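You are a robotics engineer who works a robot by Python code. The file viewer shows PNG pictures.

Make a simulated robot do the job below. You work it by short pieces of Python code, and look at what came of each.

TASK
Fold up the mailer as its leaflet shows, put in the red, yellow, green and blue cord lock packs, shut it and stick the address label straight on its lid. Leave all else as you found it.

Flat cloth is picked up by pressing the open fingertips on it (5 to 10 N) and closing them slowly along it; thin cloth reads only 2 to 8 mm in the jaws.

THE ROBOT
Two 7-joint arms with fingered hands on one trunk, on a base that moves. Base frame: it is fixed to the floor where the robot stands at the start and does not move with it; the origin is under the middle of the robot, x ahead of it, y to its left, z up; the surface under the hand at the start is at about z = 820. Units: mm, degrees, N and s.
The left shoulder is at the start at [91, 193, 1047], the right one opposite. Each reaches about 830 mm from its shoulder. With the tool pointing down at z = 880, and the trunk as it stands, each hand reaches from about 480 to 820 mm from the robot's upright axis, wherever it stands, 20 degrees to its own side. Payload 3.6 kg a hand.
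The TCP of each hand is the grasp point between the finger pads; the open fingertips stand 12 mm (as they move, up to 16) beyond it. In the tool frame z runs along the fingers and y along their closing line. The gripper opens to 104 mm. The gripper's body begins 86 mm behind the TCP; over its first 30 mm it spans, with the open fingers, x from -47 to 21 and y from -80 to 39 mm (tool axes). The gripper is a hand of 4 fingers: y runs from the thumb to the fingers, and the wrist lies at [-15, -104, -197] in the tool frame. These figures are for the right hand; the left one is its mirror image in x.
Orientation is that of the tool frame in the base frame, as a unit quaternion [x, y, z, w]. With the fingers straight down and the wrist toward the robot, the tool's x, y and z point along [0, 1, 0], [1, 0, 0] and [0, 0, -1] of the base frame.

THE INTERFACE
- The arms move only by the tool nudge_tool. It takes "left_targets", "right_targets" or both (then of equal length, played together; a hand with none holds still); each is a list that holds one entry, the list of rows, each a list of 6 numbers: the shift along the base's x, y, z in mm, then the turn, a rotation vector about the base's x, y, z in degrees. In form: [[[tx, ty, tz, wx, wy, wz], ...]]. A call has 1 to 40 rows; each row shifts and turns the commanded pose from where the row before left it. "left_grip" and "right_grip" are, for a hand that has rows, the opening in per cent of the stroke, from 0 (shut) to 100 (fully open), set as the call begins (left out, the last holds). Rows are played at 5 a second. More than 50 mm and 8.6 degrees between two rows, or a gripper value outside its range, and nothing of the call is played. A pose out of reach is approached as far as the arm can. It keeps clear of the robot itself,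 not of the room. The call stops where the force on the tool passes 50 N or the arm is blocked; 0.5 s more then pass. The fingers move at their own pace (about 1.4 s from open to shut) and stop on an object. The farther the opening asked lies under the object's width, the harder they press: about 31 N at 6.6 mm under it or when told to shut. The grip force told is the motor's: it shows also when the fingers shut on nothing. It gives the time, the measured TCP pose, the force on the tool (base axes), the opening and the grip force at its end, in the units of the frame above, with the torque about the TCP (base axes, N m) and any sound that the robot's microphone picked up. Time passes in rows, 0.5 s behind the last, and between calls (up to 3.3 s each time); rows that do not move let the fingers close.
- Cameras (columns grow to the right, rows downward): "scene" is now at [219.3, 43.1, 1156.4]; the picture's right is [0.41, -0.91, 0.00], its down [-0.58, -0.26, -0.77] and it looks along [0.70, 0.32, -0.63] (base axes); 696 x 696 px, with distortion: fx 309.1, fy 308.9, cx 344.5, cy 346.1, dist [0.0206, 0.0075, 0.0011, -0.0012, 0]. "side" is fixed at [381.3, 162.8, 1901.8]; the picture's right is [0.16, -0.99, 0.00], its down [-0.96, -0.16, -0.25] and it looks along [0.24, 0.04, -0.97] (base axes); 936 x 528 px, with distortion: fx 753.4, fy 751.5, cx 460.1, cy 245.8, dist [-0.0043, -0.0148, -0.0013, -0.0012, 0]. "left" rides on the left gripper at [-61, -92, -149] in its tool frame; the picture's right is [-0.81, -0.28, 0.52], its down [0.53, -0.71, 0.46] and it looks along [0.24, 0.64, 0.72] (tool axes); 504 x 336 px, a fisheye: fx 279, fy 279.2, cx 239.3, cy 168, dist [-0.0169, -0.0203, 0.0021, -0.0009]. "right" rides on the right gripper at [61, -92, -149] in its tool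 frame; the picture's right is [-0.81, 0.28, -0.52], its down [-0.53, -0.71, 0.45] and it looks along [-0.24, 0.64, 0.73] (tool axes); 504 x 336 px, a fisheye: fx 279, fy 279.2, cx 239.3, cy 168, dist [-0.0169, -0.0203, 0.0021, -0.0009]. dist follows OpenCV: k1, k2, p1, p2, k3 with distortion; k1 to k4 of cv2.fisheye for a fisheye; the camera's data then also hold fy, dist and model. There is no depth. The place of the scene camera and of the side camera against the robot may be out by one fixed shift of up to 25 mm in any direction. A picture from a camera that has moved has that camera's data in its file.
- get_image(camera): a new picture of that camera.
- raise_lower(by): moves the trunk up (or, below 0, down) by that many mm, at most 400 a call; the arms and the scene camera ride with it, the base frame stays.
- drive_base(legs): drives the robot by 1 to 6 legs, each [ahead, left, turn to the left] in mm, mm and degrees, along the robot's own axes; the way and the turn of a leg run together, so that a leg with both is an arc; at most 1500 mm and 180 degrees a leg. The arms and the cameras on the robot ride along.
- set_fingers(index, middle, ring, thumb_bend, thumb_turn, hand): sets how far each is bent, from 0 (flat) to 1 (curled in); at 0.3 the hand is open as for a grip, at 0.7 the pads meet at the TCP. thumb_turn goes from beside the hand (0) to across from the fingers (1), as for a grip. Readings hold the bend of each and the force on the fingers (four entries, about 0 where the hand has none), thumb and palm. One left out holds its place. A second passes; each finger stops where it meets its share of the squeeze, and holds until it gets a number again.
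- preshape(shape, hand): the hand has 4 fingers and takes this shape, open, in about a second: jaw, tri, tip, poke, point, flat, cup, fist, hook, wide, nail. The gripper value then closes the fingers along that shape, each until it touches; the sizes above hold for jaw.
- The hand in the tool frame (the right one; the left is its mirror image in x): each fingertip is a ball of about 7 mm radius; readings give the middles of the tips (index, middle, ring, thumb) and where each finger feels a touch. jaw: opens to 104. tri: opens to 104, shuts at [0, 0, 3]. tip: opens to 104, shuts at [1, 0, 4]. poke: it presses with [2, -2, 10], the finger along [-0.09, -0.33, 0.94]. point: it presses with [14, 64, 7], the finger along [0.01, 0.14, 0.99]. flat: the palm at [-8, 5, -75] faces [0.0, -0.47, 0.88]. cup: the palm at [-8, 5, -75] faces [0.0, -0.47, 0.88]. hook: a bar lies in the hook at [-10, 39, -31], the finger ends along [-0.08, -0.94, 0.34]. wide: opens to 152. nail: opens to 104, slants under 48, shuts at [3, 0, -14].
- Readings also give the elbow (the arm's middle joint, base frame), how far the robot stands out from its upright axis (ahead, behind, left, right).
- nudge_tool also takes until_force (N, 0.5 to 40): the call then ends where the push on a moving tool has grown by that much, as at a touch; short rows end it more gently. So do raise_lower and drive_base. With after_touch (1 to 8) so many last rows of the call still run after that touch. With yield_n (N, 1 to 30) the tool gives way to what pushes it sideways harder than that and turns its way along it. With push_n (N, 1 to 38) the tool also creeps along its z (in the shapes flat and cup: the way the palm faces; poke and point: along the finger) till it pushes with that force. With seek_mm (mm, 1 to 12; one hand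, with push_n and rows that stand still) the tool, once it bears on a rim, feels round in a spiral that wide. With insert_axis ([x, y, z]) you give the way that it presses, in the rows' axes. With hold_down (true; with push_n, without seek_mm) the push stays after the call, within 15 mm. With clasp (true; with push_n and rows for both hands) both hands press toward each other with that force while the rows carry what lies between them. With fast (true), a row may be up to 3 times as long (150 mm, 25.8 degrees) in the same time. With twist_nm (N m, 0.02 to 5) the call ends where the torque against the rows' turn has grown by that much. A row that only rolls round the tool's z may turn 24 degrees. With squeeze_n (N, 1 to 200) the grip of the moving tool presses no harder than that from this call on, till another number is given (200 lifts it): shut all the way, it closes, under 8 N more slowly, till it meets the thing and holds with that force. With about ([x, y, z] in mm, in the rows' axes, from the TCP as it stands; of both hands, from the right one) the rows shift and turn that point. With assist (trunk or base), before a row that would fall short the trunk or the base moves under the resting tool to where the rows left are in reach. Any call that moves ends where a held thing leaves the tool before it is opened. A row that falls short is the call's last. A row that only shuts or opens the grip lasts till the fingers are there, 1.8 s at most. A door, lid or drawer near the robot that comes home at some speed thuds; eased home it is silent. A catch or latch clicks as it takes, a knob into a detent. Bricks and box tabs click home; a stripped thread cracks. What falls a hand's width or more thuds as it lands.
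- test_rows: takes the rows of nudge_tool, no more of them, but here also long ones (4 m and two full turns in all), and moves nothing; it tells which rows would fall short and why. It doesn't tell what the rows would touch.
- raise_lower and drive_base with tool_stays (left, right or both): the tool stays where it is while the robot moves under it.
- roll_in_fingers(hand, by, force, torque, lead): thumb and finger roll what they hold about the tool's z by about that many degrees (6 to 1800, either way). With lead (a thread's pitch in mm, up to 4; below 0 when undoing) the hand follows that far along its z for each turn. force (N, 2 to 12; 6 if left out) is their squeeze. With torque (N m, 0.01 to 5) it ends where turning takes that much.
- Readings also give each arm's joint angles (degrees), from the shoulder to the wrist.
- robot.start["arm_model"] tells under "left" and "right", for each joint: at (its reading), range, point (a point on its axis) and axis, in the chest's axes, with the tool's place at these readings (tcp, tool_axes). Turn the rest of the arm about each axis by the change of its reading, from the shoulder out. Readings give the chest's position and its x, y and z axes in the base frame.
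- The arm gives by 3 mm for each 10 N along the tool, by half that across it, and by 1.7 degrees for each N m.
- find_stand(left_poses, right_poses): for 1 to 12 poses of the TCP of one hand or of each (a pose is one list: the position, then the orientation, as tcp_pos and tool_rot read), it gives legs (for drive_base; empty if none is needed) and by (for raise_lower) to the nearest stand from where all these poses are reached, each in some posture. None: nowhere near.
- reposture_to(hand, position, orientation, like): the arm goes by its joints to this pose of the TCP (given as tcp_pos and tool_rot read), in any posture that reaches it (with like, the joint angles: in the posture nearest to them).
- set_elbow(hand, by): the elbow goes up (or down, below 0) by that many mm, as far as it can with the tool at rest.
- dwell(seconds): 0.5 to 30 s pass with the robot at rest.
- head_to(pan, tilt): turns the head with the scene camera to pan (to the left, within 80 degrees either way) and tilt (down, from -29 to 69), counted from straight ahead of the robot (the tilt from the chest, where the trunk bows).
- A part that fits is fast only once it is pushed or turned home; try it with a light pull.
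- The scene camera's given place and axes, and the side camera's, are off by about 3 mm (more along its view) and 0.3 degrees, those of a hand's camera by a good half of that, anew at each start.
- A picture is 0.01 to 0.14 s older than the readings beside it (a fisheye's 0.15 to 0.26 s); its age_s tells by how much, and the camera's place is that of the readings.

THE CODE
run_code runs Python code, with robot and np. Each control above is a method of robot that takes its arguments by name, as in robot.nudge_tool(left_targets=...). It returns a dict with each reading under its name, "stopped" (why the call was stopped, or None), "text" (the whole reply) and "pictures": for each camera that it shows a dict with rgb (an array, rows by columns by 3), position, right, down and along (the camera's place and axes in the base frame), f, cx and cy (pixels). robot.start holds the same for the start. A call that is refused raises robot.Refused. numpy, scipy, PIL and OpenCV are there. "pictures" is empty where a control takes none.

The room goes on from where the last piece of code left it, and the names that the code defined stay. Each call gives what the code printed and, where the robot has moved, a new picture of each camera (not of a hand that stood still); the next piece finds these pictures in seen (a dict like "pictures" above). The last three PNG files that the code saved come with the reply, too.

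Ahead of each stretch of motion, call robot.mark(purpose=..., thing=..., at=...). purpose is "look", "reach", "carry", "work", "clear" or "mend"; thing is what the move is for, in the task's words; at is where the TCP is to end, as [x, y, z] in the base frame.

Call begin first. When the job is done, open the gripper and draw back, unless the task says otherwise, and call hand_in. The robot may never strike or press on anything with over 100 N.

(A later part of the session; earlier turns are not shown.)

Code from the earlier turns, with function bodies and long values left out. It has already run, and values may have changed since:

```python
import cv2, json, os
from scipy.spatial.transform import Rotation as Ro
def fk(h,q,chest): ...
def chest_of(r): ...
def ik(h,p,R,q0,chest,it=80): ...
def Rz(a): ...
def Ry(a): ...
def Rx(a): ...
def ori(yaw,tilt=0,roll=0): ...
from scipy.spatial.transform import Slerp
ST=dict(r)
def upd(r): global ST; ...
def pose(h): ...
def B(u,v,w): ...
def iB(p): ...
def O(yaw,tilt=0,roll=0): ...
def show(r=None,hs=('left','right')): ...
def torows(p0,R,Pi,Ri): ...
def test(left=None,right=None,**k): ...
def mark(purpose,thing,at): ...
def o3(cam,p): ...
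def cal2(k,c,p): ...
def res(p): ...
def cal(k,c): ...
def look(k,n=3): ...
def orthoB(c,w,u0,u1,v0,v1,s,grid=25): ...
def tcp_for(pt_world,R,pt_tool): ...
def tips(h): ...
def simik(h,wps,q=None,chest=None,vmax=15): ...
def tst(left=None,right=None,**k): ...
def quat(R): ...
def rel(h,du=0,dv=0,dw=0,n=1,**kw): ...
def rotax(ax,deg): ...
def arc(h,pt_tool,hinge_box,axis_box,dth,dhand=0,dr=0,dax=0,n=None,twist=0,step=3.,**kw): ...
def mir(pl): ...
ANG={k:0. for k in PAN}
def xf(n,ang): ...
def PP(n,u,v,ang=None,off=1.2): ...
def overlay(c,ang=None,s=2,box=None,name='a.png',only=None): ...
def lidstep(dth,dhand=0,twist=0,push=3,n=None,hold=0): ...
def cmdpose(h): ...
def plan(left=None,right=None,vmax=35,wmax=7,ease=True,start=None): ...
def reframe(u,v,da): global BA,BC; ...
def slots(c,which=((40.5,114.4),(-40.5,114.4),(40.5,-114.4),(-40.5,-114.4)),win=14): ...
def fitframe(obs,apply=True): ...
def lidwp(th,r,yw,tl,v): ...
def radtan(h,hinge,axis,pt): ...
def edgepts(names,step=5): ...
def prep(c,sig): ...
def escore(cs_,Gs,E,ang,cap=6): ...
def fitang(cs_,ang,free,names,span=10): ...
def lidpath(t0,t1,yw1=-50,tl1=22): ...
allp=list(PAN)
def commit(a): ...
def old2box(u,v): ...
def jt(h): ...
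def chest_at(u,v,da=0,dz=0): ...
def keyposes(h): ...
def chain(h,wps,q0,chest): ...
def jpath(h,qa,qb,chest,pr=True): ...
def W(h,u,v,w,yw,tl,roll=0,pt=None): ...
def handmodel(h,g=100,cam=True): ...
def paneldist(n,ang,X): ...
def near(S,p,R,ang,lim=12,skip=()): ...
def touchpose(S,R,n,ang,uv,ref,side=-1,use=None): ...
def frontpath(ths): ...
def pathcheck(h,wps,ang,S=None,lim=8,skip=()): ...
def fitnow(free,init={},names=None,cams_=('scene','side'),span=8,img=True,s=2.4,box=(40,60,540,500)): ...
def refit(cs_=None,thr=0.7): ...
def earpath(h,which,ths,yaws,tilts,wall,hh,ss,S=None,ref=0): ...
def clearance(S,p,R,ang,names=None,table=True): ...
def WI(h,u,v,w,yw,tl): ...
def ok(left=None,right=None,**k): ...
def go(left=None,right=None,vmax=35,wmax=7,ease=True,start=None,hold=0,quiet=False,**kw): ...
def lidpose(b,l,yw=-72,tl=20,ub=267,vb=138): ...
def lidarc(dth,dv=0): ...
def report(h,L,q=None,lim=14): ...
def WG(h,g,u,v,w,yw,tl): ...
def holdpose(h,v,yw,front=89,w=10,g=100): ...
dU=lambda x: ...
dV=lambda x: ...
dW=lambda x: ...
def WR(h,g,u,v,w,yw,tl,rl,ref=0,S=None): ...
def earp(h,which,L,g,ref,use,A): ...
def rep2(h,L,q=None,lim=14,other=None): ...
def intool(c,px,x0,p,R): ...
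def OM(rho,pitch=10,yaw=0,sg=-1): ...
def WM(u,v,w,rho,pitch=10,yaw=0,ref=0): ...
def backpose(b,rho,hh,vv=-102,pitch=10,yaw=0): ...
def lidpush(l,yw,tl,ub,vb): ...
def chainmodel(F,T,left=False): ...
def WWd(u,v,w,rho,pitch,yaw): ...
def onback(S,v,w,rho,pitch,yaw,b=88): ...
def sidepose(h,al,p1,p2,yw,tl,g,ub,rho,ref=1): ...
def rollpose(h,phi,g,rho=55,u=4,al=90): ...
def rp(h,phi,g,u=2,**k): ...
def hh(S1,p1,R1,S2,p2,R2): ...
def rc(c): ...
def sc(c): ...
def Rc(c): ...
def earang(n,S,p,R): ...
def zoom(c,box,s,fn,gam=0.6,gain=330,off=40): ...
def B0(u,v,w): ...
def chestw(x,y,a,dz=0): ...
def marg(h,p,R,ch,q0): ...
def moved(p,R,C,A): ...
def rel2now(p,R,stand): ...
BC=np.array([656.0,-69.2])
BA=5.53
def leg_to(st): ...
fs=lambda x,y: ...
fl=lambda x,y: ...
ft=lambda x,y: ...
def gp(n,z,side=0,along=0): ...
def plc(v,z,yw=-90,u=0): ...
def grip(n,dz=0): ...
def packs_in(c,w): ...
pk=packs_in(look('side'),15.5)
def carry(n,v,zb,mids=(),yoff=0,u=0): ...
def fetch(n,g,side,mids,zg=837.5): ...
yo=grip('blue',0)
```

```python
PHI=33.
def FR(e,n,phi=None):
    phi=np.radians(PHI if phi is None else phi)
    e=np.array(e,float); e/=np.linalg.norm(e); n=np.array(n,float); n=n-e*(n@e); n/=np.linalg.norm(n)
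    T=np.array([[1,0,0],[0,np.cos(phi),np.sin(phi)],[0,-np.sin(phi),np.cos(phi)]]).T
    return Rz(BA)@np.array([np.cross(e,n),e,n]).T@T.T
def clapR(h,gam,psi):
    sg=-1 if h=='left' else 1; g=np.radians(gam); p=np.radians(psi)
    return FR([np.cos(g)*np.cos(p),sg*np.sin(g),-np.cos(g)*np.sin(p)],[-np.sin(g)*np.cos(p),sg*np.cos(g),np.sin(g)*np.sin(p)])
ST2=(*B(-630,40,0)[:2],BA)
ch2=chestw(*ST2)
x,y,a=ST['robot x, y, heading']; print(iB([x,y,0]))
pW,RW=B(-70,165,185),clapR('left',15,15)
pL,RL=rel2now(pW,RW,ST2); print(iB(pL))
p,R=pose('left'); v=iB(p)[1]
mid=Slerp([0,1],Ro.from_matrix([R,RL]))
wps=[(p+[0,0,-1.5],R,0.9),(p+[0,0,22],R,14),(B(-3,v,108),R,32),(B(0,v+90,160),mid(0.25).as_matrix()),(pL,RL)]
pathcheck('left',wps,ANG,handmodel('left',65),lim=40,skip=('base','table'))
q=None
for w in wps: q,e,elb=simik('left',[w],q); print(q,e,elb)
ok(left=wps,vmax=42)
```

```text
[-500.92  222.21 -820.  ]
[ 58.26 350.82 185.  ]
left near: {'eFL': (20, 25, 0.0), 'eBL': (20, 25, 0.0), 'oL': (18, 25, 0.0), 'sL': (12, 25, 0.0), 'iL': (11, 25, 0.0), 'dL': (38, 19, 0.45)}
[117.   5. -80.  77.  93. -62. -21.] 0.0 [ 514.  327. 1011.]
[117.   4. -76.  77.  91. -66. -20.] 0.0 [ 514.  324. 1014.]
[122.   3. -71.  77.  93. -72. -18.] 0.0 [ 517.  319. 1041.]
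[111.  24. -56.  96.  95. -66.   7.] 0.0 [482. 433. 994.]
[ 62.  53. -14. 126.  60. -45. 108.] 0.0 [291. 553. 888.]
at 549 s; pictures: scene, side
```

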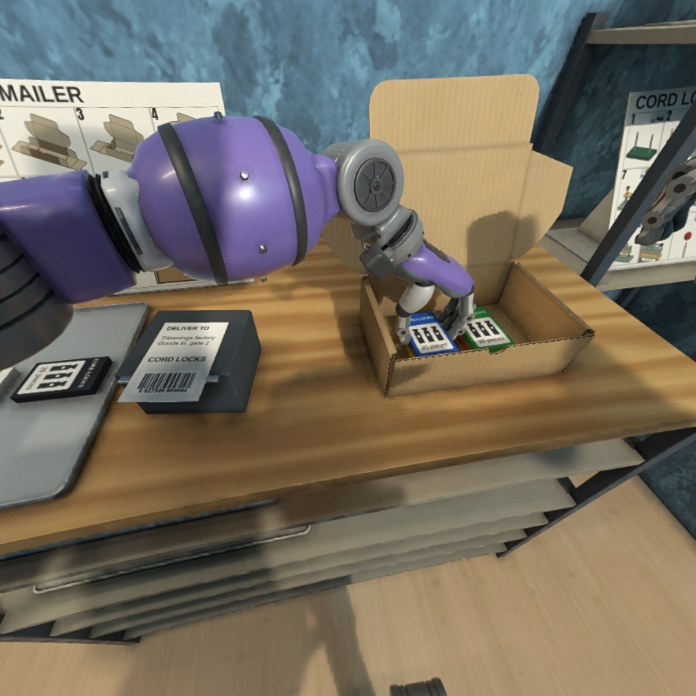

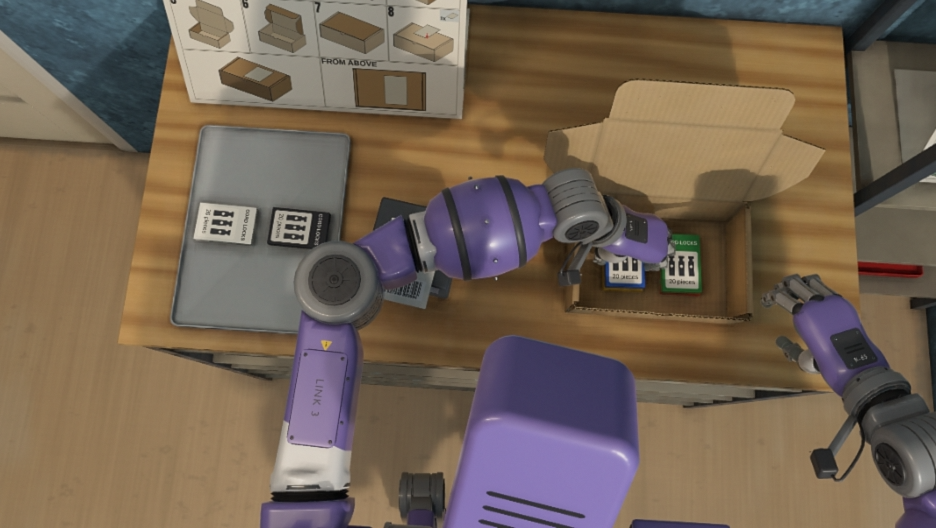

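```python
mark('clear','blue cord lock pack',pL)
r=go(left=wps,vmax=42,wmax=7,left_grip=65)
mark('reach','lid flaps of the mailer',pW)
r=upd(robot.drive_base(legs=[leg_to(ST2)],tool_stays='right')); show(r); print(r['robot x, y, heading'])
print(packs_in(look('side'),28.5))
```

```text
t 556.6 stopped: None
left tcp [ 679.4  286.5 1007.2] box [ 57.6 351.8 187.2] F [ 0.4 -0.5 -0.4] w 67.2 jaw ff [0.1, 0.0, 0.0, 0.1, 0.0, 0.0]
   tips(box) [[97.2, 360.4, 183.3], [93.4, 360.9, 165.5], [88.0, 365.3, 150.5], [19.9, 335.6, 197.5]] q [106.0, 75.0, -71.0, 126.0, 42.0, -20.0, 143.0] elb [ 278.  606. 1022.]
  > left joints allow a turn about the tool's z of: [360.0, -140.0]
t 561.7 stopped: None
left tcp [ 563.6   91.  1006.4] box [-76.5 168.4 186.4] F [ 0.   0.1 -0.2] w 67.2 jaw ff [0.1, 0.0, 0.0, 0.0, 0.0, 0.1]
   tips(box) [[-36.9, 176.8, 182.6], [-40.7, 177.3, 164.7], [-46.0, 181.8, 149.7], [-114.3, 152.4, 196.6]] q [106.0, 75.0, -71.0, 126.0, 42.0, -20.0, 143.0] elb [ 163.  410. 1021.]
right tcp [ 558.9 -184.7 1011.7] box [-107.8 -105.6  191.7] F [0.3 0.4 0. ] w 36.9 wide ff [0.0, 0.0, 0.0, 0.1, 0.0, 0.1]
   tips(box) [[-85.6, -91.6, 196.3], [-81.0, -107.5, 196.5], [-74.6, -122.7, 199.6], [-130.2, -113.7, 181.3]] q [16.0, 135.0, 29.0, 127.0, 71.0, -28.0, 70.0] elb [ 242. -476. 1259.]
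[17.4, -88.8, 5.3]
{'green': (2.2, -40.3, 86, 58, 89.0), 'blue': (4.5, 43.1, 85, 57, 88.4)}
at 562 s; pictures: scene, right, left, side
```

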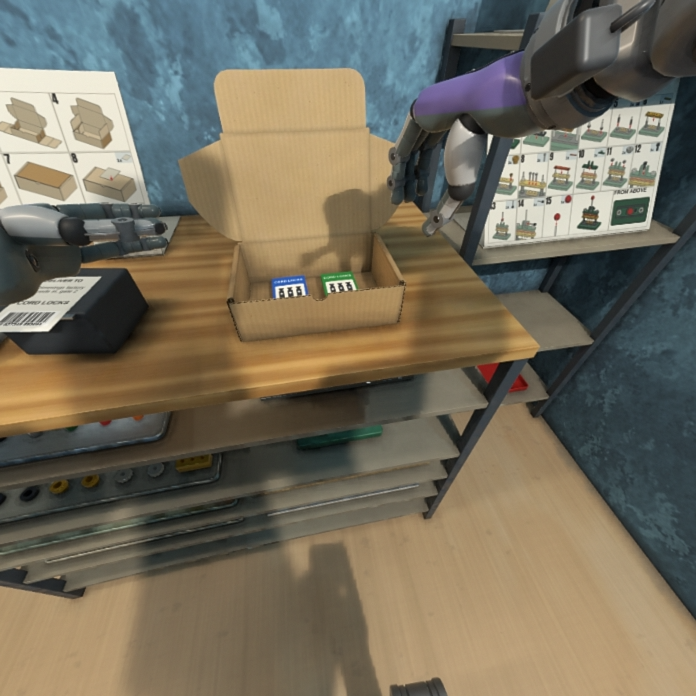

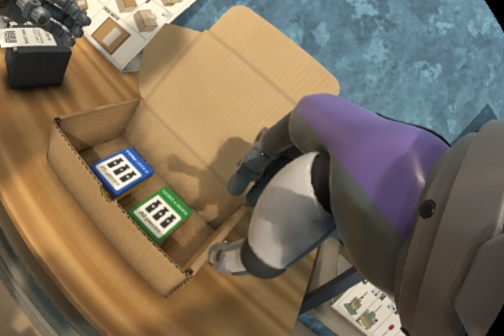

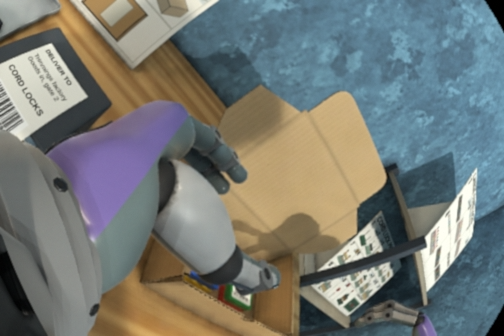

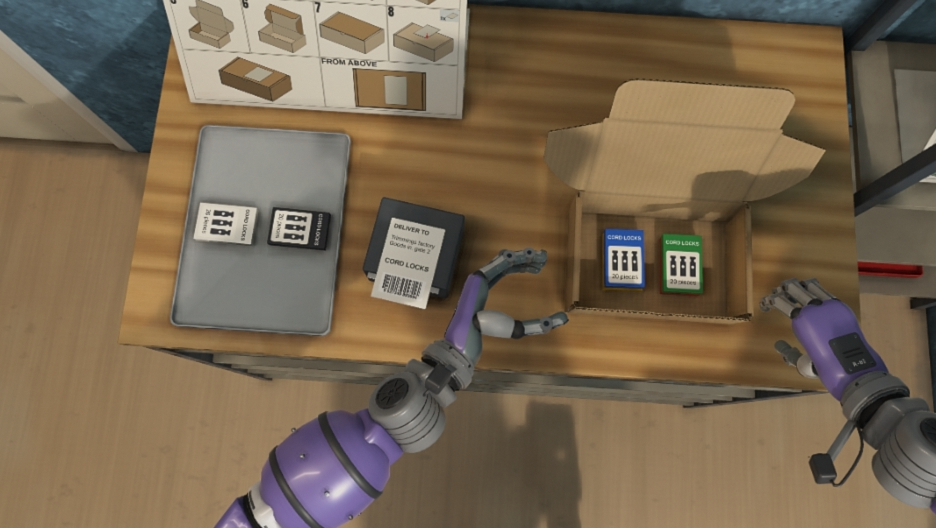

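```python
mark('reach','lid flaps of the mailer',pose('right')[0])
r=upd(robot.preshape(shape='flat',hand='right'))
r=upd(robot.preshape(shape='flat',hand='left'))
r=upd(robot.set_elbow(hand='right',by=-260)); show(r)
print(r['right_fingertips'],r['left_fingertips'],r['right_bend'])
c_s=look('scene',6); c_t=look('side',6)
zoom(c_t,(420,220,600,380),7,'a.png',0.8,280,10)
zoom(c_s,(0,140,260,320),5,'b.png',0.8,280,10)
```

```text
t 566.1 stopped: None
left tcp [ 563.9   91.2 1006.4] box [-76.2 168.5 186.4] F [-0.5  0.1 -0.4] w 96.3 flat ff [0.0, 0.1, 0.1, 0.0, 0.1, 0.0]
   tips(box) [[8.4, 221.5, 177.5], [12.5, 219.2, 152.0], [-2.5, 222.1, 132.7], [-27.9, 231.3, 215.1]] q [105.0, 75.0, -70.0, 126.0, 43.0, -21.0, 142.0] elb [ 166.  411. 1021.]
right tcp [ 559.3 -184.8 1011.6] box [-107.4 -105.7  191.6] F [ 0.6 -0.3  0.5] w 95.9 flat ff [0.1, 0.1, 0.0, 0.0, 0.0, 0.0]
   tips(box) [[-32.7, -66.1, 244.2], [-14.4, -83.8, 242.4], [-16.8, -107.9, 244.1], [-84.4, -54.2, 253.1]] q [-64.0, 122.0, 127.0, 127.0, 64.0, -78.0, 45.0] elb [ 331. -508. 1032.]
  > right hand out of reach, approached as far as the arm can: row 1
[[11.6, 95.9, -24.3], [-11.3, 105.9, -19.2], [-33.1, 96.4, -24.1], [40.6, 56.3, -46.4]] [[-12.8, 96.4, -24.3], [10.8, 105.6, -18.8], [33.3, 97.4, -24.5], [-39.9, 57.0, -47.6]] [0.0, 0.0, 0.0, 0.7, 0.0]
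at 566 s; pictures: scene, right, left, side, a.png, b.png
```

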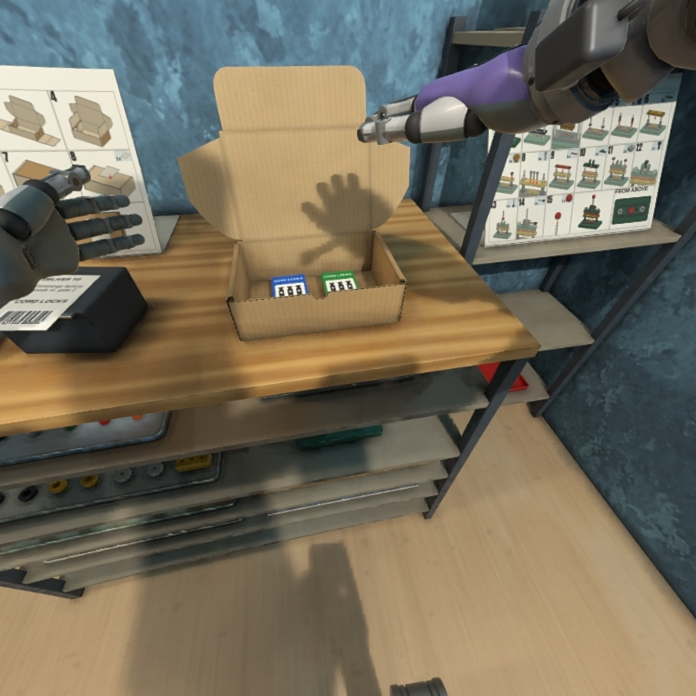

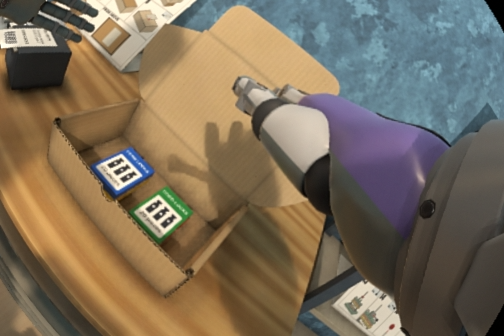

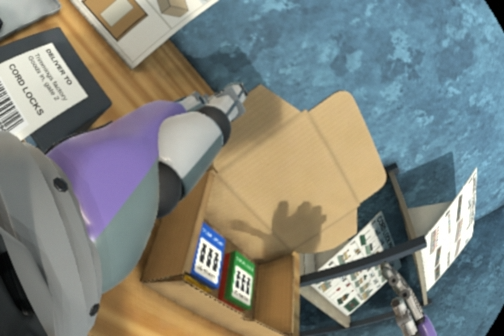

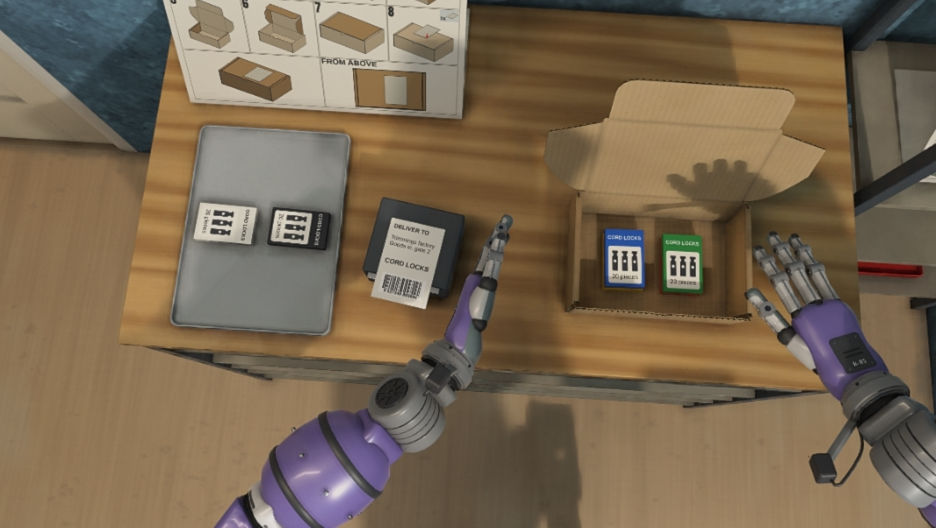

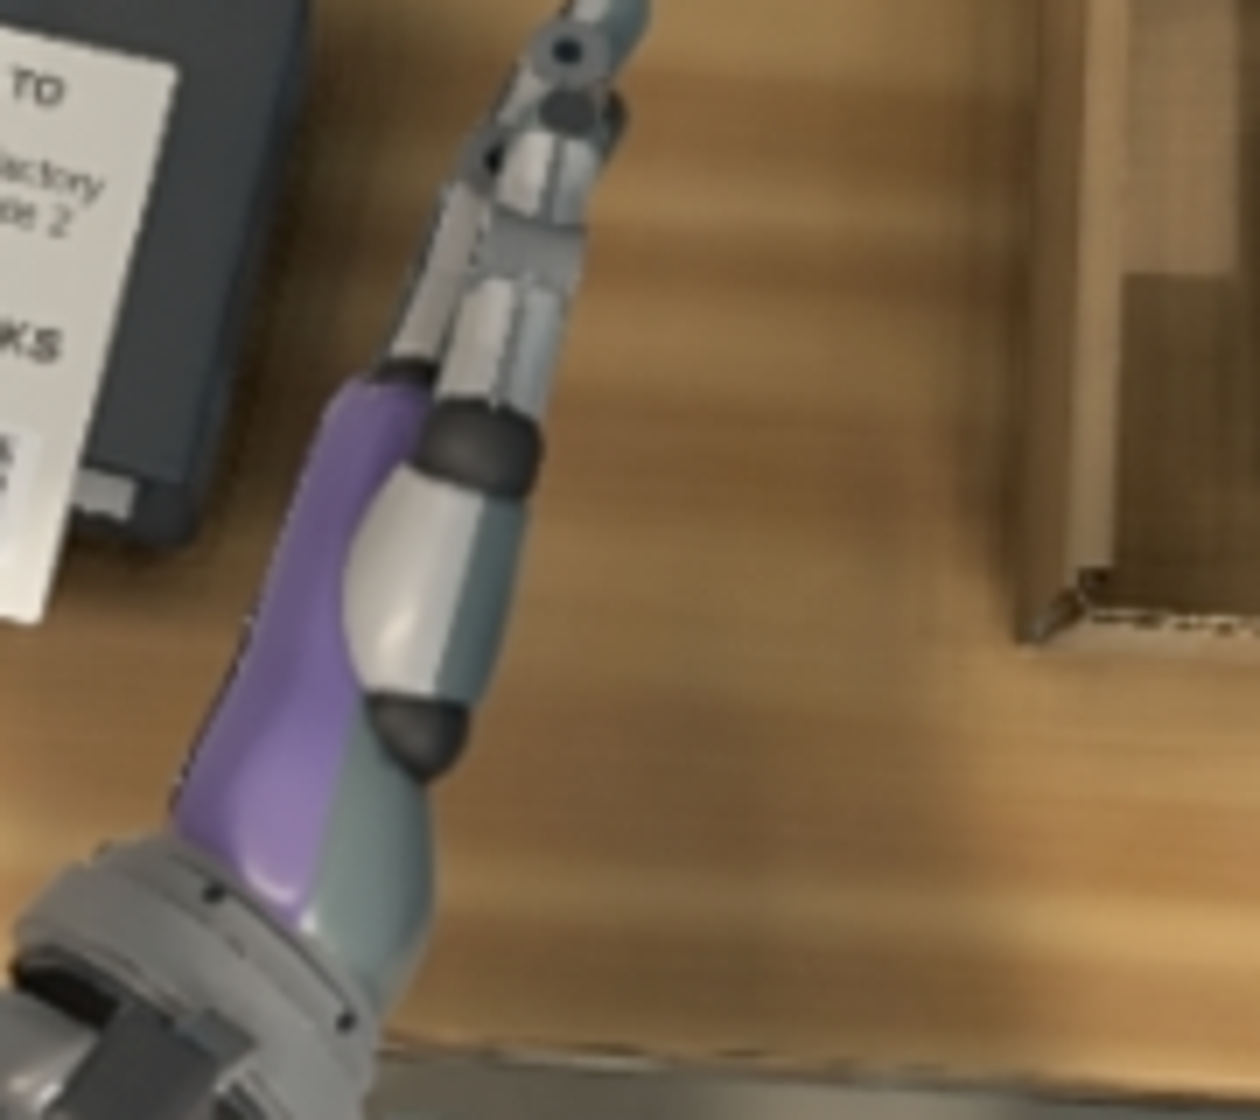

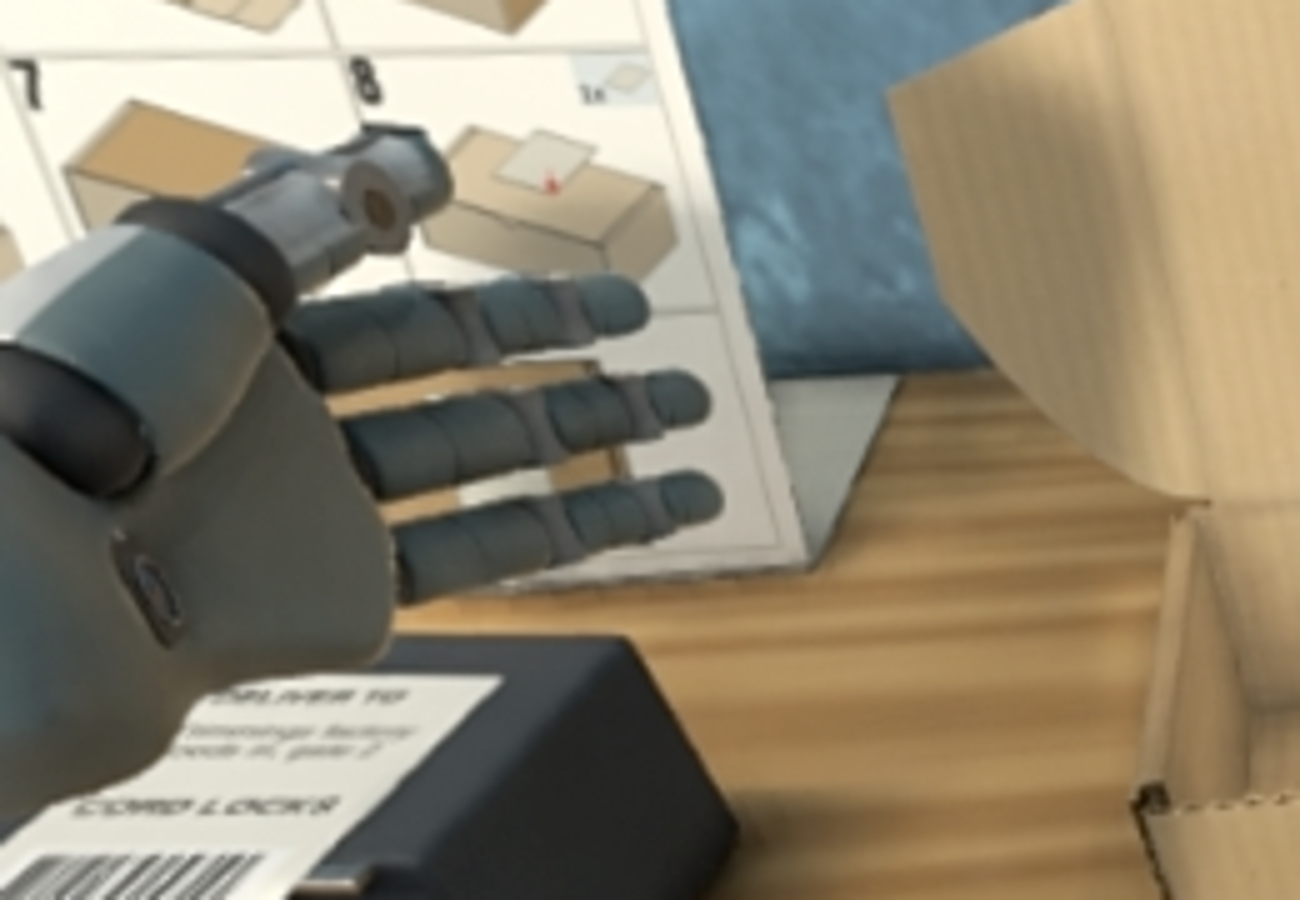

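```python
PHI=28.5
ET=np.array([0,np.cos(np.radians(PHI)),np.sin(np.radians(PHI))]); NT=np.array([0,-ET[2],ET[1]])
def flatmodel(h):
    T=np.array([[12,96,-24.3],[-11,105.8,-19],[-33.2,96.8,-24.3],[40.3,56.6,-47]]); S=[(*t,7.) for t in T]
    for t in T[:3]:
        for k,rr in zip((12,24,36,48,62,76),(7,7.5,7.5,8.5,9,10)): S.append((*(t-k*ET),rr))
    for k,rr,dx in zip((14,28,45,65,85,100),(8,9,11,14,16,16),(0,-1,-3,-7,-12,-18)): S.append((*(T[3]-k*ET+[dx,0,0]),rr))
    for x in(3,-26):
        for y,z in((15,-92),(-12,-108),(-40,-125)): S.append((x,y,z,21))
    S+=[(-13,-72,-152,36),(-15,-104,-197,48),(66,-102,-160,23),(35,-105,-170,14)]
    S=np.array(S,float)
    if h=='left': S[:,0]*=-1
    return S
SF={h:flatmodel(h) for h in('left','right')}
def at_tip(h,tip,R): return tip-R@SF[h][1,:3],R
def onedge(h,E,R,m): return at_tip(h,E-8*R@NT+m*R@ET,R)
def palmR(gam,yaw): 
    g=np.radians(gam); return Rz(yaw)@FR([np.cos(g),0,-np.sin(g)],[-np.sin(g),0,-np.cos(g)])
cs=fitnow(['du','dv','yaw','front','back','lid'],cams_=('scene','side','right'),span=2,img=False); print(BC,BA)
overlay(cs[0],ANG,3,(130,40,470,380),'a.png'); overlay(cs[1],ANG,3,(500,60,880,360),'b.png'); overlay(cs[2],ANG,2.6,None,'c.png')
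```

```text
{'du': -0.4, 'dv': -0.2, 'yaw': -0.9, 'front': 84.5, 'back': 81.8, 'lid': -10.6} 2.021
[655.66 -69.39] 4.620221595342752
at 566 s; pictures: a.png, b.png, c.png
```

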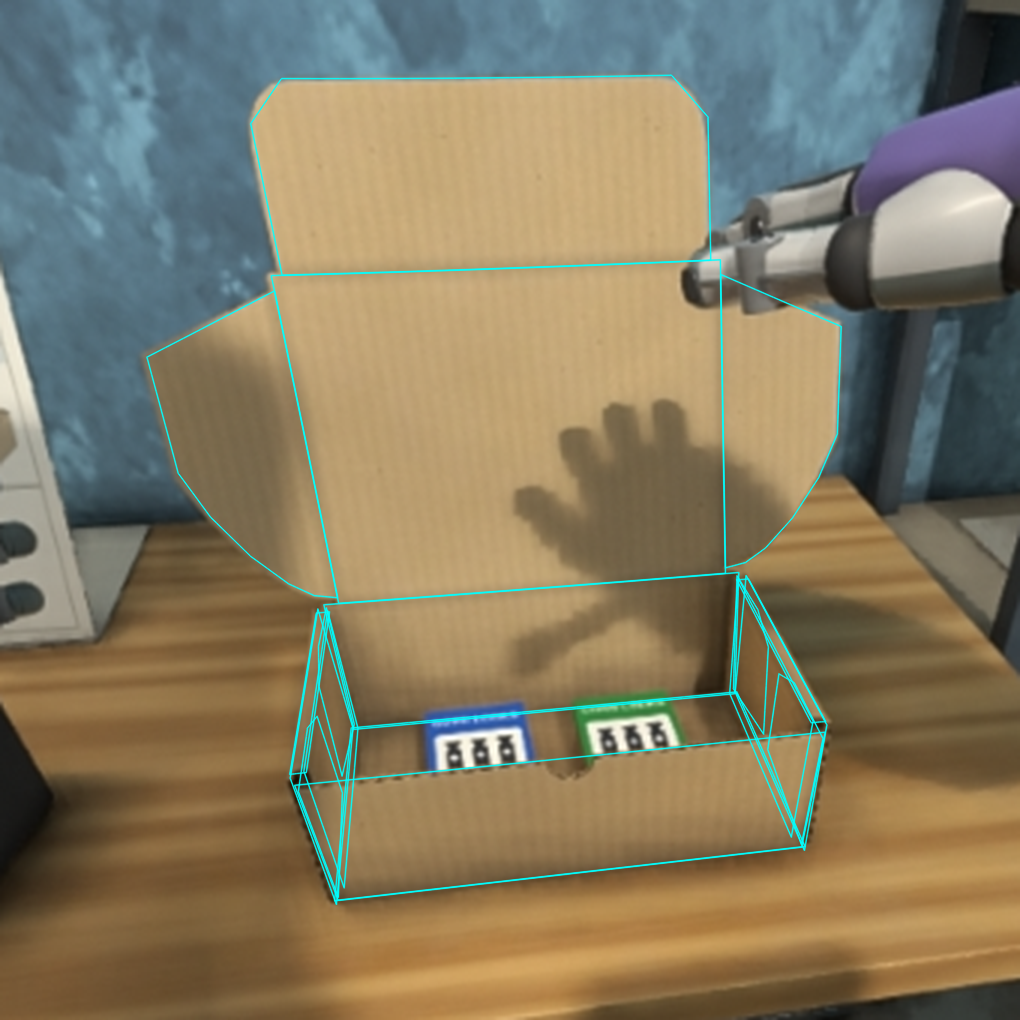

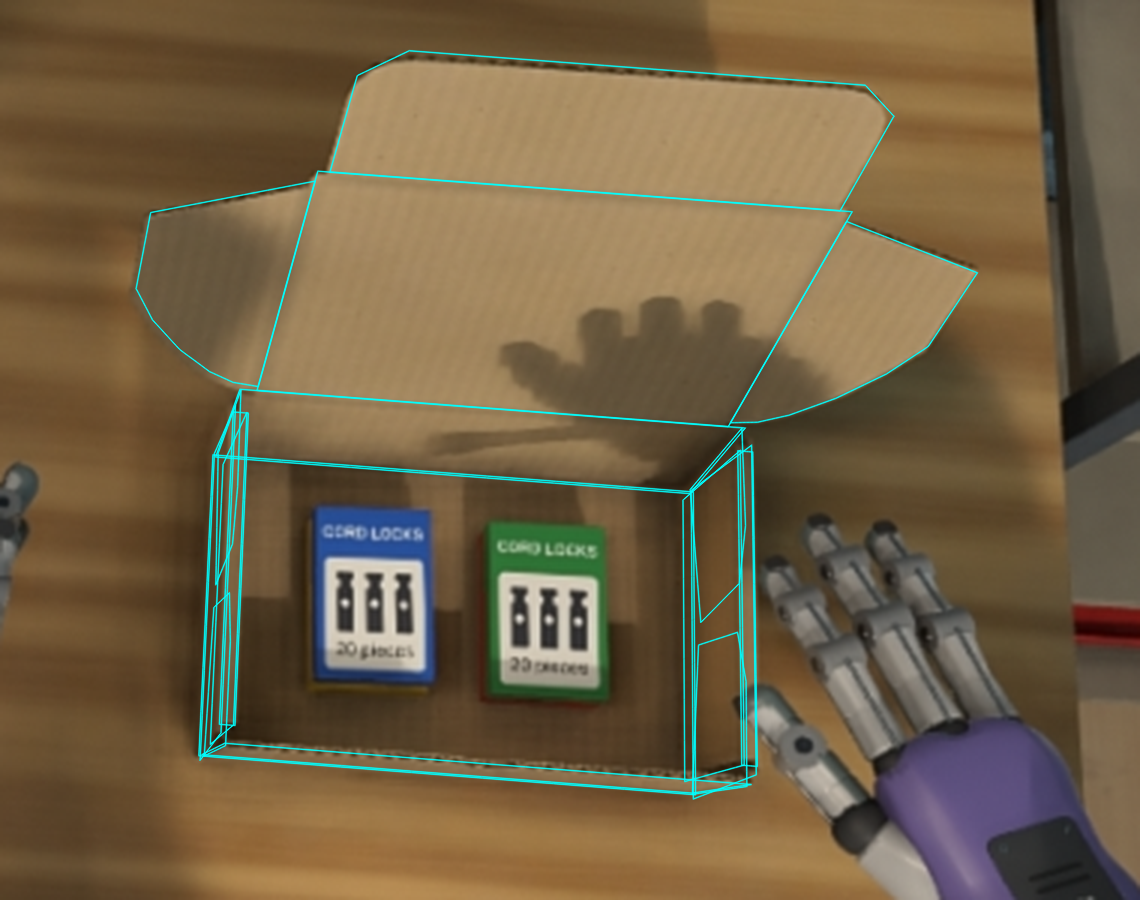

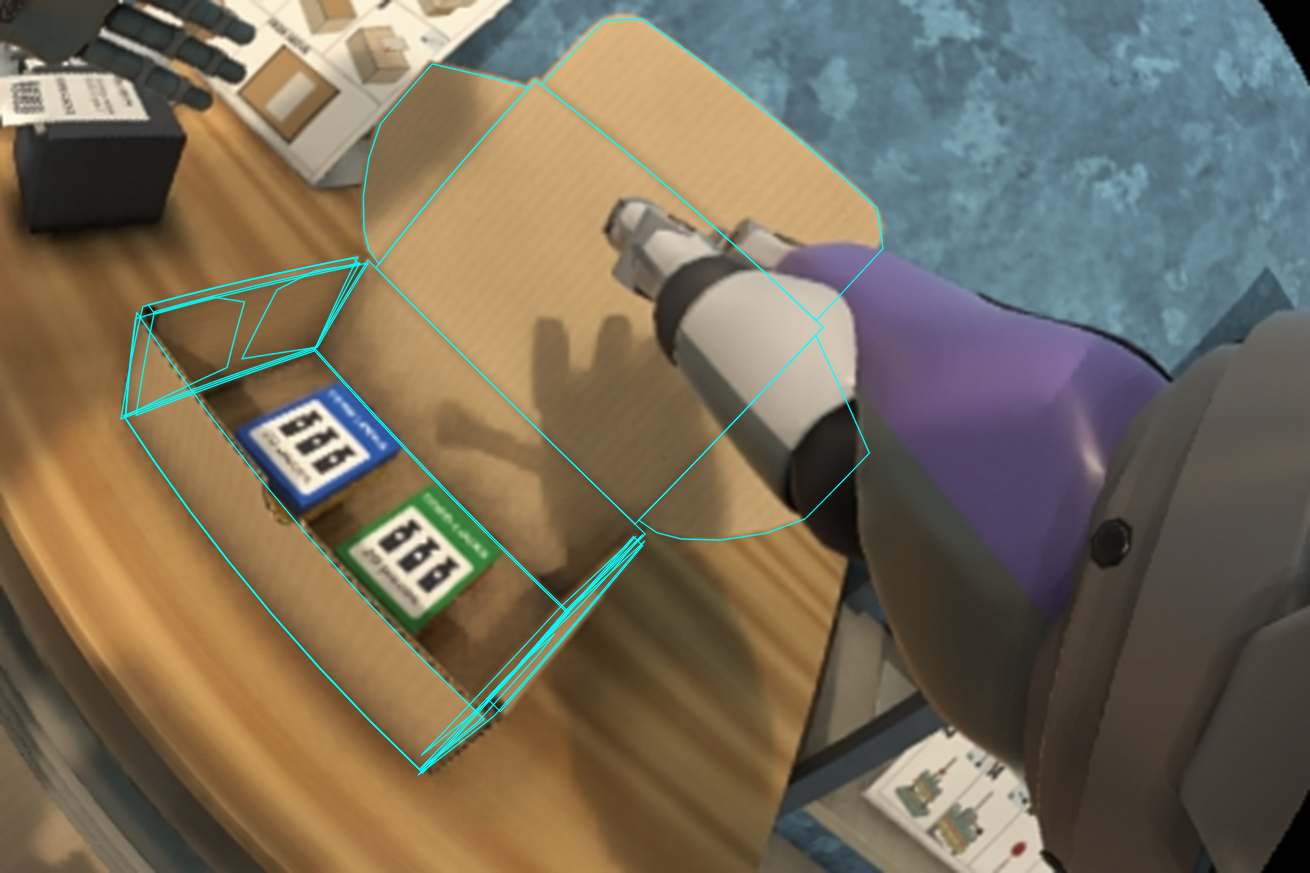

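```python
cs4=[look(k,5) for k in('scene','side','right','left')]
for nm_,cc in [('scene',cs4[:1]),('side',cs4[1:2]),('right',cs4[2:3]),('left',cs4[3:]),('hands',cs4[2:]),('robot',[cs4[0]]+cs4[2:])]:
    print(nm_,end=' '); fitang(cc,{**ANG,'du':0,'dv':0,'yaw':0,'back':83,'lid':-11.7},['du','dv','yaw','lid'],allp,2)
overlay(cs4[3],ANG,2.6,None,'c.png')
```

```text
scene {'du': -5.3, 'dv': 0.9, 'yaw': -0.4, 'lid': -13.4} 0.689
side {'du': 1.2, 'dv': 0.4, 'yaw': 0.3, 'lid': -10.1} 0.675
right {'du': 3.5, 'dv': -0.2, 'yaw': 0.2, 'lid': -12.6} 0.678
left {'du': -0.8, 'dv': -1.3, 'yaw': 0.0, 'lid': -12.6} 0.641
hands {'du': -0.9, 'dv': -0.6, 'yaw': -0.0, 'lid': -12.4} 1.308
robot {'du': 3.1, 'dv': -0.0, 'yaw': 0.2, 'lid': -13.6} 1.998
at 566 s; pictures: c.png
```

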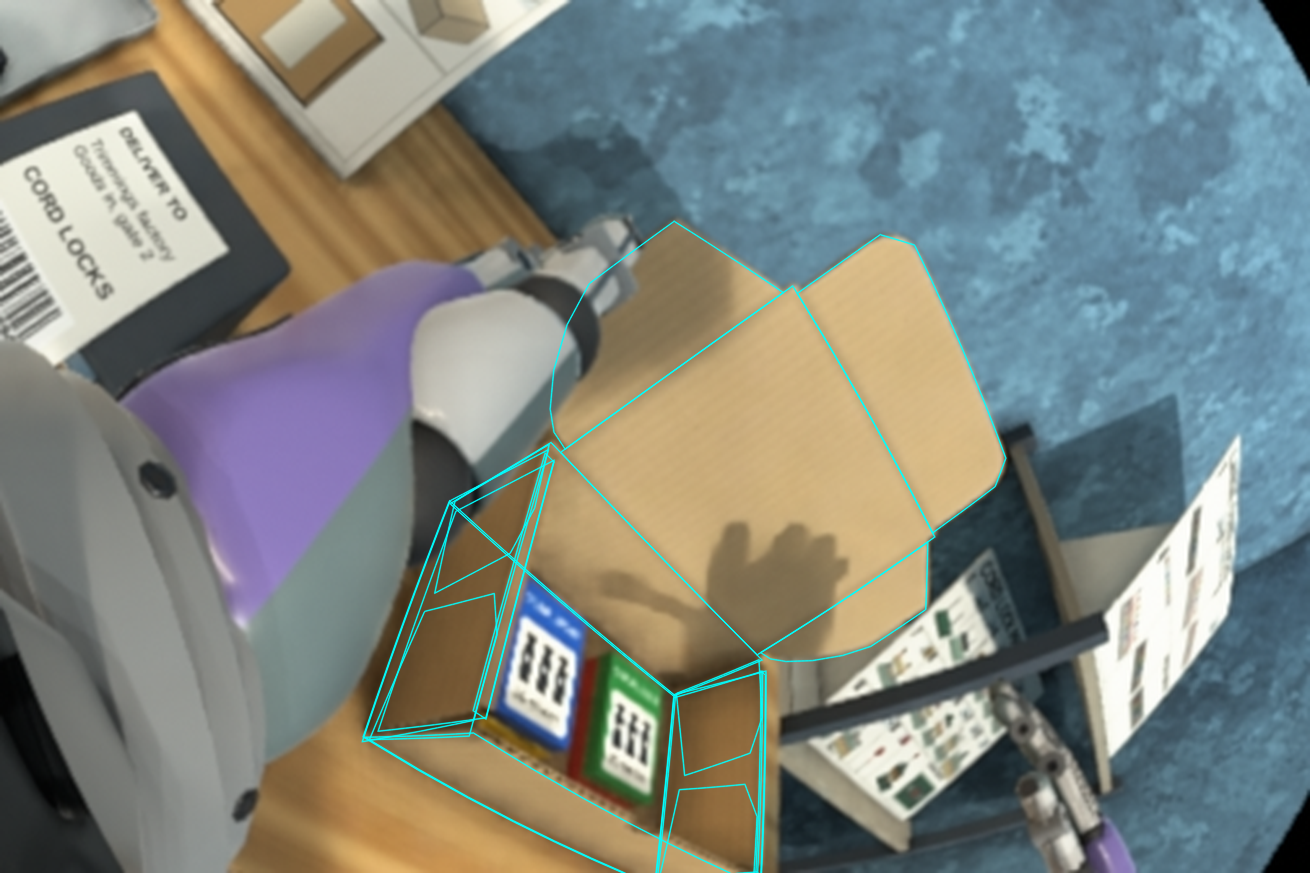

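```python
reframe(1,-0.3,0.2); commit({'back':83,'lid':-12,'front':84.5,'dL':1,'dR':0,'tuck':0})
def tuckpose(th,gam,v=-15,m=28,yaw=8,off=(0,0,0)):
    a={**ANG,'tuck':th}; R=palmR(gam,yaw); Rp,_=xf('tuck',a); out=-(Rz(BA)@Rp[:,2])
    if th<=90+19-gam: p,R=onedge('right',PP('tuck',370,v,a),R,m)
    else: p,R=at_tip('right',PP('tuck',370-m,v,a)+8.2*out,R)
    return p+Rz(BA)@np.array(off,float),R
TK=[tuckpose(0,33,off=(-60,0,48)),tuckpose(0,33,off=(4,0,24)),tuckpose(0,33,off=(12,0,2)),tuckpose(0,33),tuckpose(40,24),tuckpose(60,18),tuckpose(80,13),tuckpose(98,10),tuckpose(118,10)]
def dustpose(h,th,gam,psi,A,s=108,m=35,off=(0,0,0)):
    sg=1 if h=='left' else -1; n='dL' if sg>0 else 'dR'; a={**A,n:th}; R=clapR(h,gam,psi); Rp,_=xf(n,a); out=-(Rz(BA)@Rp[:,2])
    if th<=90-gam: p,R=onedge(h,PP(n,151+s,sg*175,a),R,m)
    else: p,R=at_tip(h,PP(n,151+s,sg*(175-m),a)+8.2*out,R)
    return p+Rz(BA)@(np.array(off,float)*[1,sg,1]),R
def lidA(beta,back): return {**ANG,'back':back,'lid':180-beta-back}
def dustpath(h):
    A=dict(ANG)
    a=[dustpose(h,0,22,19,A,off=(-45,28,10)),dustpose(h,0,22,19,A,off=(8,22,-2)),dustpose(h,0,22,19,A,off=(10,3,-3))]
    b=[dustpose(h,0,22,19,A)]+[dustpose(h,t,g,19,A) for t,g in((30,16),(55,14),(75,14),(95,14))]
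    c=[dustpose(h,95,14,ps,lidA(be,bk)) for be,bk,ps in((95,84,19),(80,85,19),(65,86,20),(50,86,22),(36,86,24))]
    return a,b,c
qn=np.array([116,58,-53,127,64,-78,45.]); ch=chest_of(ST)
print(fk('right',qn,ch)[0],pose('right')[0])
for start in (None,'nat'):
    q=None
    if start:
        q,e,a_,pts=ik('right',*TK[0],np.array([100,50,-40,100,90,-60,0.]),ch); print('nat',q.round(),e,pts[3].round())
    for w in TK+sum(dustpath('right'),[]):
        q,e,elb=simik('right',[w],q); print(iB(w[0]+w[1]@SF['right'][1,:3]).round(),q.astype(int),e,elb)
q=None
for w in sum(dustpath('left'),[]):
    q,e,elb=simik('left',[w],q); print(iB(w[0]+w[1]@SF['left'][1,:3]).round(),q.astype(int),e,elb)
```

```text
[ 560.15 -186.37 1008.76] [ 559.3 -184.8 1011.6]
[124. -11. 322.] [-22 147  86  59  95 -85  36] 195.9 [ 371. -398. 1196.]
[188. -11. 298.] [-27 147  87  47  93 -81  29] 281.8 [ 385. -396. 1172.]
[196. -11. 276.] [-29 147  87  47  91 -79  29] 279.9 [ 389. -396. 1163.]
[184. -11. 274.] [-29 147  87  51  91 -80  31] 257.3 [ 389. -396. 1164.]
[137. -11. 278.] [-27 147  85  74  84 -73  46] 121.4 [ 384. -396. 1173.]
[117. -11. 268.] [-26 147  82  87  76 -68  57] 56.7 [ 384. -397. 1174.]
[101. -11. 252.] [-26 147  78  98  67 -64  67] 14.9 [ 384. -397. 1172.]
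[ 94. -11. 233.] [-28 147  76 104  59 -62  75] 0.0 [ 387. -399. 1165.]
[ 91. -15. 218.] [-29 146  75 106  57 -62  77] 0.0 [ 387. -404. 1159.]
[ 109. -197.  176.] [-52 115  91  86 149 -31  43] 0.0 [ 307. -530. 1052.]
[ 162. -191.  164.] [-58 125  97  70 149 -36  39] 0.0 [ 350. -492. 1038.]
[ 164. -172.  163.] [-58 127  97  72 147 -33  42] 0.0 [ 355. -487. 1038.]
[ 154. -169.  166.] [-57 125  96  76 146 -32  44] 0.0 [ 348. -495. 1041.]
[ 123. -164.  177.] [-45 119  82  92 131 -18  64] 0.0 [ 323. -516. 1071.]
[ 104. -147.  183.] [-32 119  67 100 116 -10  86] 0.0 [ 315. -517. 1102.]
[  95. -126.  187.] [-22 123  53 104 105  -3 102] 0.0 [ 316. -507. 1135.]
[  91. -116.  188.] [-13 128  41 105 106   4 107] 0.0 [ 317. -490. 1168.]
[  63. -116.  186.] [ -4 130  30 112 117  10  99] 0.0 [ 298. -490. 1194.]
[  34. -116.  177.] [  2 130  22 119 123  15  93] 0.0 [ 283. -492. 1207.]
[   8. -116.  161.] [  6 130  16 125 127  19  89] 0.0 [ 273. -494. 1214.]
[ -12. -116.  139.] [  7 130  13 129 128  21  87] 0.0 [ 270. -496. 1214.]
[ -24. -116.  115.] [  6 130  11 131 129  23  86] 0.0 [ 274. -497. 1210.]
nat [148.  10. -69.  48.  73. -96.  29.] 1.2710574864626038e-13 [ 410. -277. 1177.]
[124. -11. 322.] [148  10 -69  48  73 -96  29] 0.0 [ 410. -277. 1177.]
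[188. -11. 298.] [148  -2 -67  20  68 -87  13] 15.0 [ 404. -211. 1174.]
[196. -11. 276.] [145  -2 -66  19  66 -85  13] 12.8 [ 408. -209. 1163.]
[184. -11. 274.] [146  -2 -65  19  66 -85  13] 0.0 [ 407. -208. 1165.]
[137. -11. 278.] [137  19 -67  71  63 -88  40] 0.0 [ 426. -325. 1118.]
[117. -11. 268.] [134  26 -68  87  59 -86  49] 0.0 [ 422. -359. 1098.]
[101. -11. 252.] [130  30 -70  98  52 -83  56] 0.0 [ 418. -381. 1078.]
[ 94. -11. 233.] [126  32 -71 104  47 -81  60] 0.0 [ 415. -392. 1060.]
[ 91. -15. 218.] [124  34 -71 106  45 -81  61] 0.0 [ 413. -399. 1050.]
[ 109. -197.  176.] [ 87  50 -23  86 102 -54  67] 0.0 [ 326. -488.  936.]
[ 162. -191.  164.] [ 93  39 -21  70  97 -59  59] 0.0 [ 367. -439.  934.]
[ 164. -172.  163.] [ 92  36 -21  72  93 -59  62] 0.0 [ 371. -429.  929.]
[ 154. -169.  166.] [ 91  37 -20  76  92 -59  64] 0.0 [ 366. -433.  924.]
[ 123. -164.  177.] [ 86  42 -21  92  81 -54  82] 0.0 [ 345. -456.  917.]
[ 104. -147.  183.] [ 85  43 -22 100  74 -54  92] 0.0 [ 340. -460.  914.]
[  95. -126.  187.] [ 85  42 -23 104  70 -54  97] 0.0 [ 343. -455.  911.]
[  91. -116.  188.] [ 85  41 -23 105  68 -55 100] 0.0 [ 345. -451.  910.]
[  63. -116.  186.] [ 81  43 -21 112  66 -56 104] 0.0 [ 330. -463.  902.]
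[  34. -116.  177.] [ 75  45 -17 119  65 -57 107] 0.0 [ 311. -473.  890.]
[   8. -116.  161.] [ 69  46 -13 125  64 -57 109] 0.0 [ 291. -481.  879.]
[ -12. -116.  139.] [ 64  46 -10 129  63 -58 110] 0.0 [ 274. -484.  867.]
[ -24. -116.  115.] [ 59  46  -8 131  63 -59 110] 0.0 [ 259. -483.  855.]
[109. 197. 176.] [103  55 -54  92 108 -35  74] 0.0 [257. 367. 987.]
[162. 191. 164.] [100  41 -43  76 102 -44  67] 0.0 [303. 320. 959.]
[164. 172. 163.] [ 99  38 -41  77  97 -44  70] 0.0 [311. 308. 951.]
[154. 169. 166.] [ 98  39 -40  80  95 -44  73] 0.0 [306. 313. 948.]
[123. 164. 177.] [ 97  44 -42  95  77 -42  96] 0.0 [289. 330. 950.]
[104. 147. 183.] [ 95  42 -40 102  65 -46 108] 0.0 [291. 325. 942.]
[ 95. 126. 187.] [ 93  39 -38 105  60 -49 111] 0.0 [299. 312. 931.]
[ 91. 116. 188.] [ 93  37 -37 106  58 -51 112] 0.0 [303. 303. 925.]
[ 63. 116. 186.] [ 88  37 -32 113  55 -55 115] 0.0 [292. 305. 910.]
[ 34. 116. 177.] [ 81  36 -26 120  52 -60 115] 0.0 [278. 299. 883.]
[  8. 116. 161.] [ 75  34 -21 126  50 -64 115] 0.0 [263. 290. 859.]
[-12. 116. 139.] [ 70  33 -19 130  49 -67 115] 0.0 [248. 285. 841.]
[-24. 116. 115.] [ 65  31 -17 132  48 -68 114] 0.0 [233. 278. 826.]
at 566 s; pictures: none, as the robot has not moved
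```

```python
def mkTK(v=-65,yaw=4):
    f=lambda th,g,off=(0,0,0):tuckpose(th,g,v=v,yaw=yaw,off=off)
    return [f(0,24,(-70,0,50)),f(0,26,(0,0,22)),f(0,26,(8,0,3)),f(0,26),f(40,22),f(60,17),f(80,13),f(98,10),f(118,10)]
TK=mkTK()
qa=np.array(ST['right_joint angles'])
def jcheck(h,qa,qb,S):
    p0=fk(h,qa,ch)[0];p1=fk(h,qb,ch)[0];dev=0
    for t in np.linspace(0,1,11):
        p,R,pts,_=fk(h,qa+(qb-qa)*t,ch); d=p-p0; e=(p1-p0)/np.linalg.norm(p1-p0); s_=np.clip(d@e,0,np.linalg.norm(p1-p0)); dev=max(dev,np.linalg.norm(d-s_*e))
        print(round(t,1),iB(p).round(),iB(p+R@S[1,:3]).round(),iB(pts[5]).round(),iB(pts[3]).round(),near(S,p,R,ANG,60))
    print('dev',round(dev))
qb,e,a_,pts=ik('right',*TK[0],np.array([110,40,-45,90,80,-70,30.]),ch); print(qb.round(),e,a_)
jcheck('right',qa,qb,SF['right'])
q=qb
for w in TK[1:]:
    q,e,elb=simik('right',[w],q); print(iB(w[0]+w[1]@SF['right'][1,:3]).round(),q.astype(int),e,elb)
```

```text
[144.  24. -68.  73.  68. -93.  41.] 2.428351918216984e-13 5.495566971719408e-14
0.0 [-106. -107.  190.] [-14. -84. 241.] [-250. -178.  346.] [-360. -411.  212.] {}
0.1 [ -86. -214.  218.] [   9. -209.  268.] [-244. -225.  376.] [-405. -437.  263.] {}
0.2 [ -98. -333.  240.] [  -5. -355.  291.] [-254. -298.  398.] [-463. -457.  276.] {}
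0.3 [-131. -432.  233.] [ -47. -482.  279.] [-275. -381.  396.] [-511. -470.  253.] {}
0.4 [-154. -486.  190.] [ -78. -556.  223.] [-290. -449.  364.] [-531. -472.  205.] {}
0.5 [-142. -481.  133.] [ -67. -558.  148.] [-274. -481.  313.] [-513. -462.  152.] {}
0.6 [ -95. -420.   98.] [ -13. -491.   97.] [-221. -467.  276.] [-461. -440.  116.] {}
0.7 [ -37. -321.  106.] [  57. -375.  100.] [-150. -404.  280.] [-389. -407.  116.] {'post': (55, 0)}
0.8 [   3. -211.  153.] [ 106. -244.  152.] [ -95. -306.  330.] [-320. -364.  158.] {'dR': (45, 0), 'post': (48, 2)}
0.9 [  17. -117.  222.] [ 123. -132.  232.] [ -80. -191.  409.] [-275. -315.  235.] {'lid': (21, 1), 'tuck': (21, 0), 'dR': (21, 1)}
1.0 [ 11. -59. 301.] [115. -63. 329.] [-108.  -83.  490.] [-270. -262.  330.] {'tuck': (54, 1)}
dev 382
[185. -63. 300.] [142  13 -67  47  64 -86  27] 0.0 [ 422. -293. 1145.]
[193. -63. 281.] [140  13 -66  47  62 -84  27] 0.0 [ 426. -292. 1133.]
[185. -63. 278.] [139  15 -66  52  62 -85  29] 0.0 [ 426. -303. 1127.]
[137. -63. 279.] [136  26 -66  77  61 -88  42] 0.0 [ 420. -360. 1110.]
[117. -63. 269.] [133  32 -68  91  58 -86  50] 0.0 [ 413. -389. 1093.]
[101. -63. 252.] [129  36 -69 100  52 -84  56] 0.0 [ 406. -409. 1075.]
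[ 94. -63. 233.] [126  38 -70 106  47 -82  60] 0.0 [ 402. -421. 1057.]
[ 91. -65. 218.] [124  39 -70 108  45 -82  61] 0.0 [ 400. -425. 1049.]
at 566 s; pictures: none, as the robot has not moved
```

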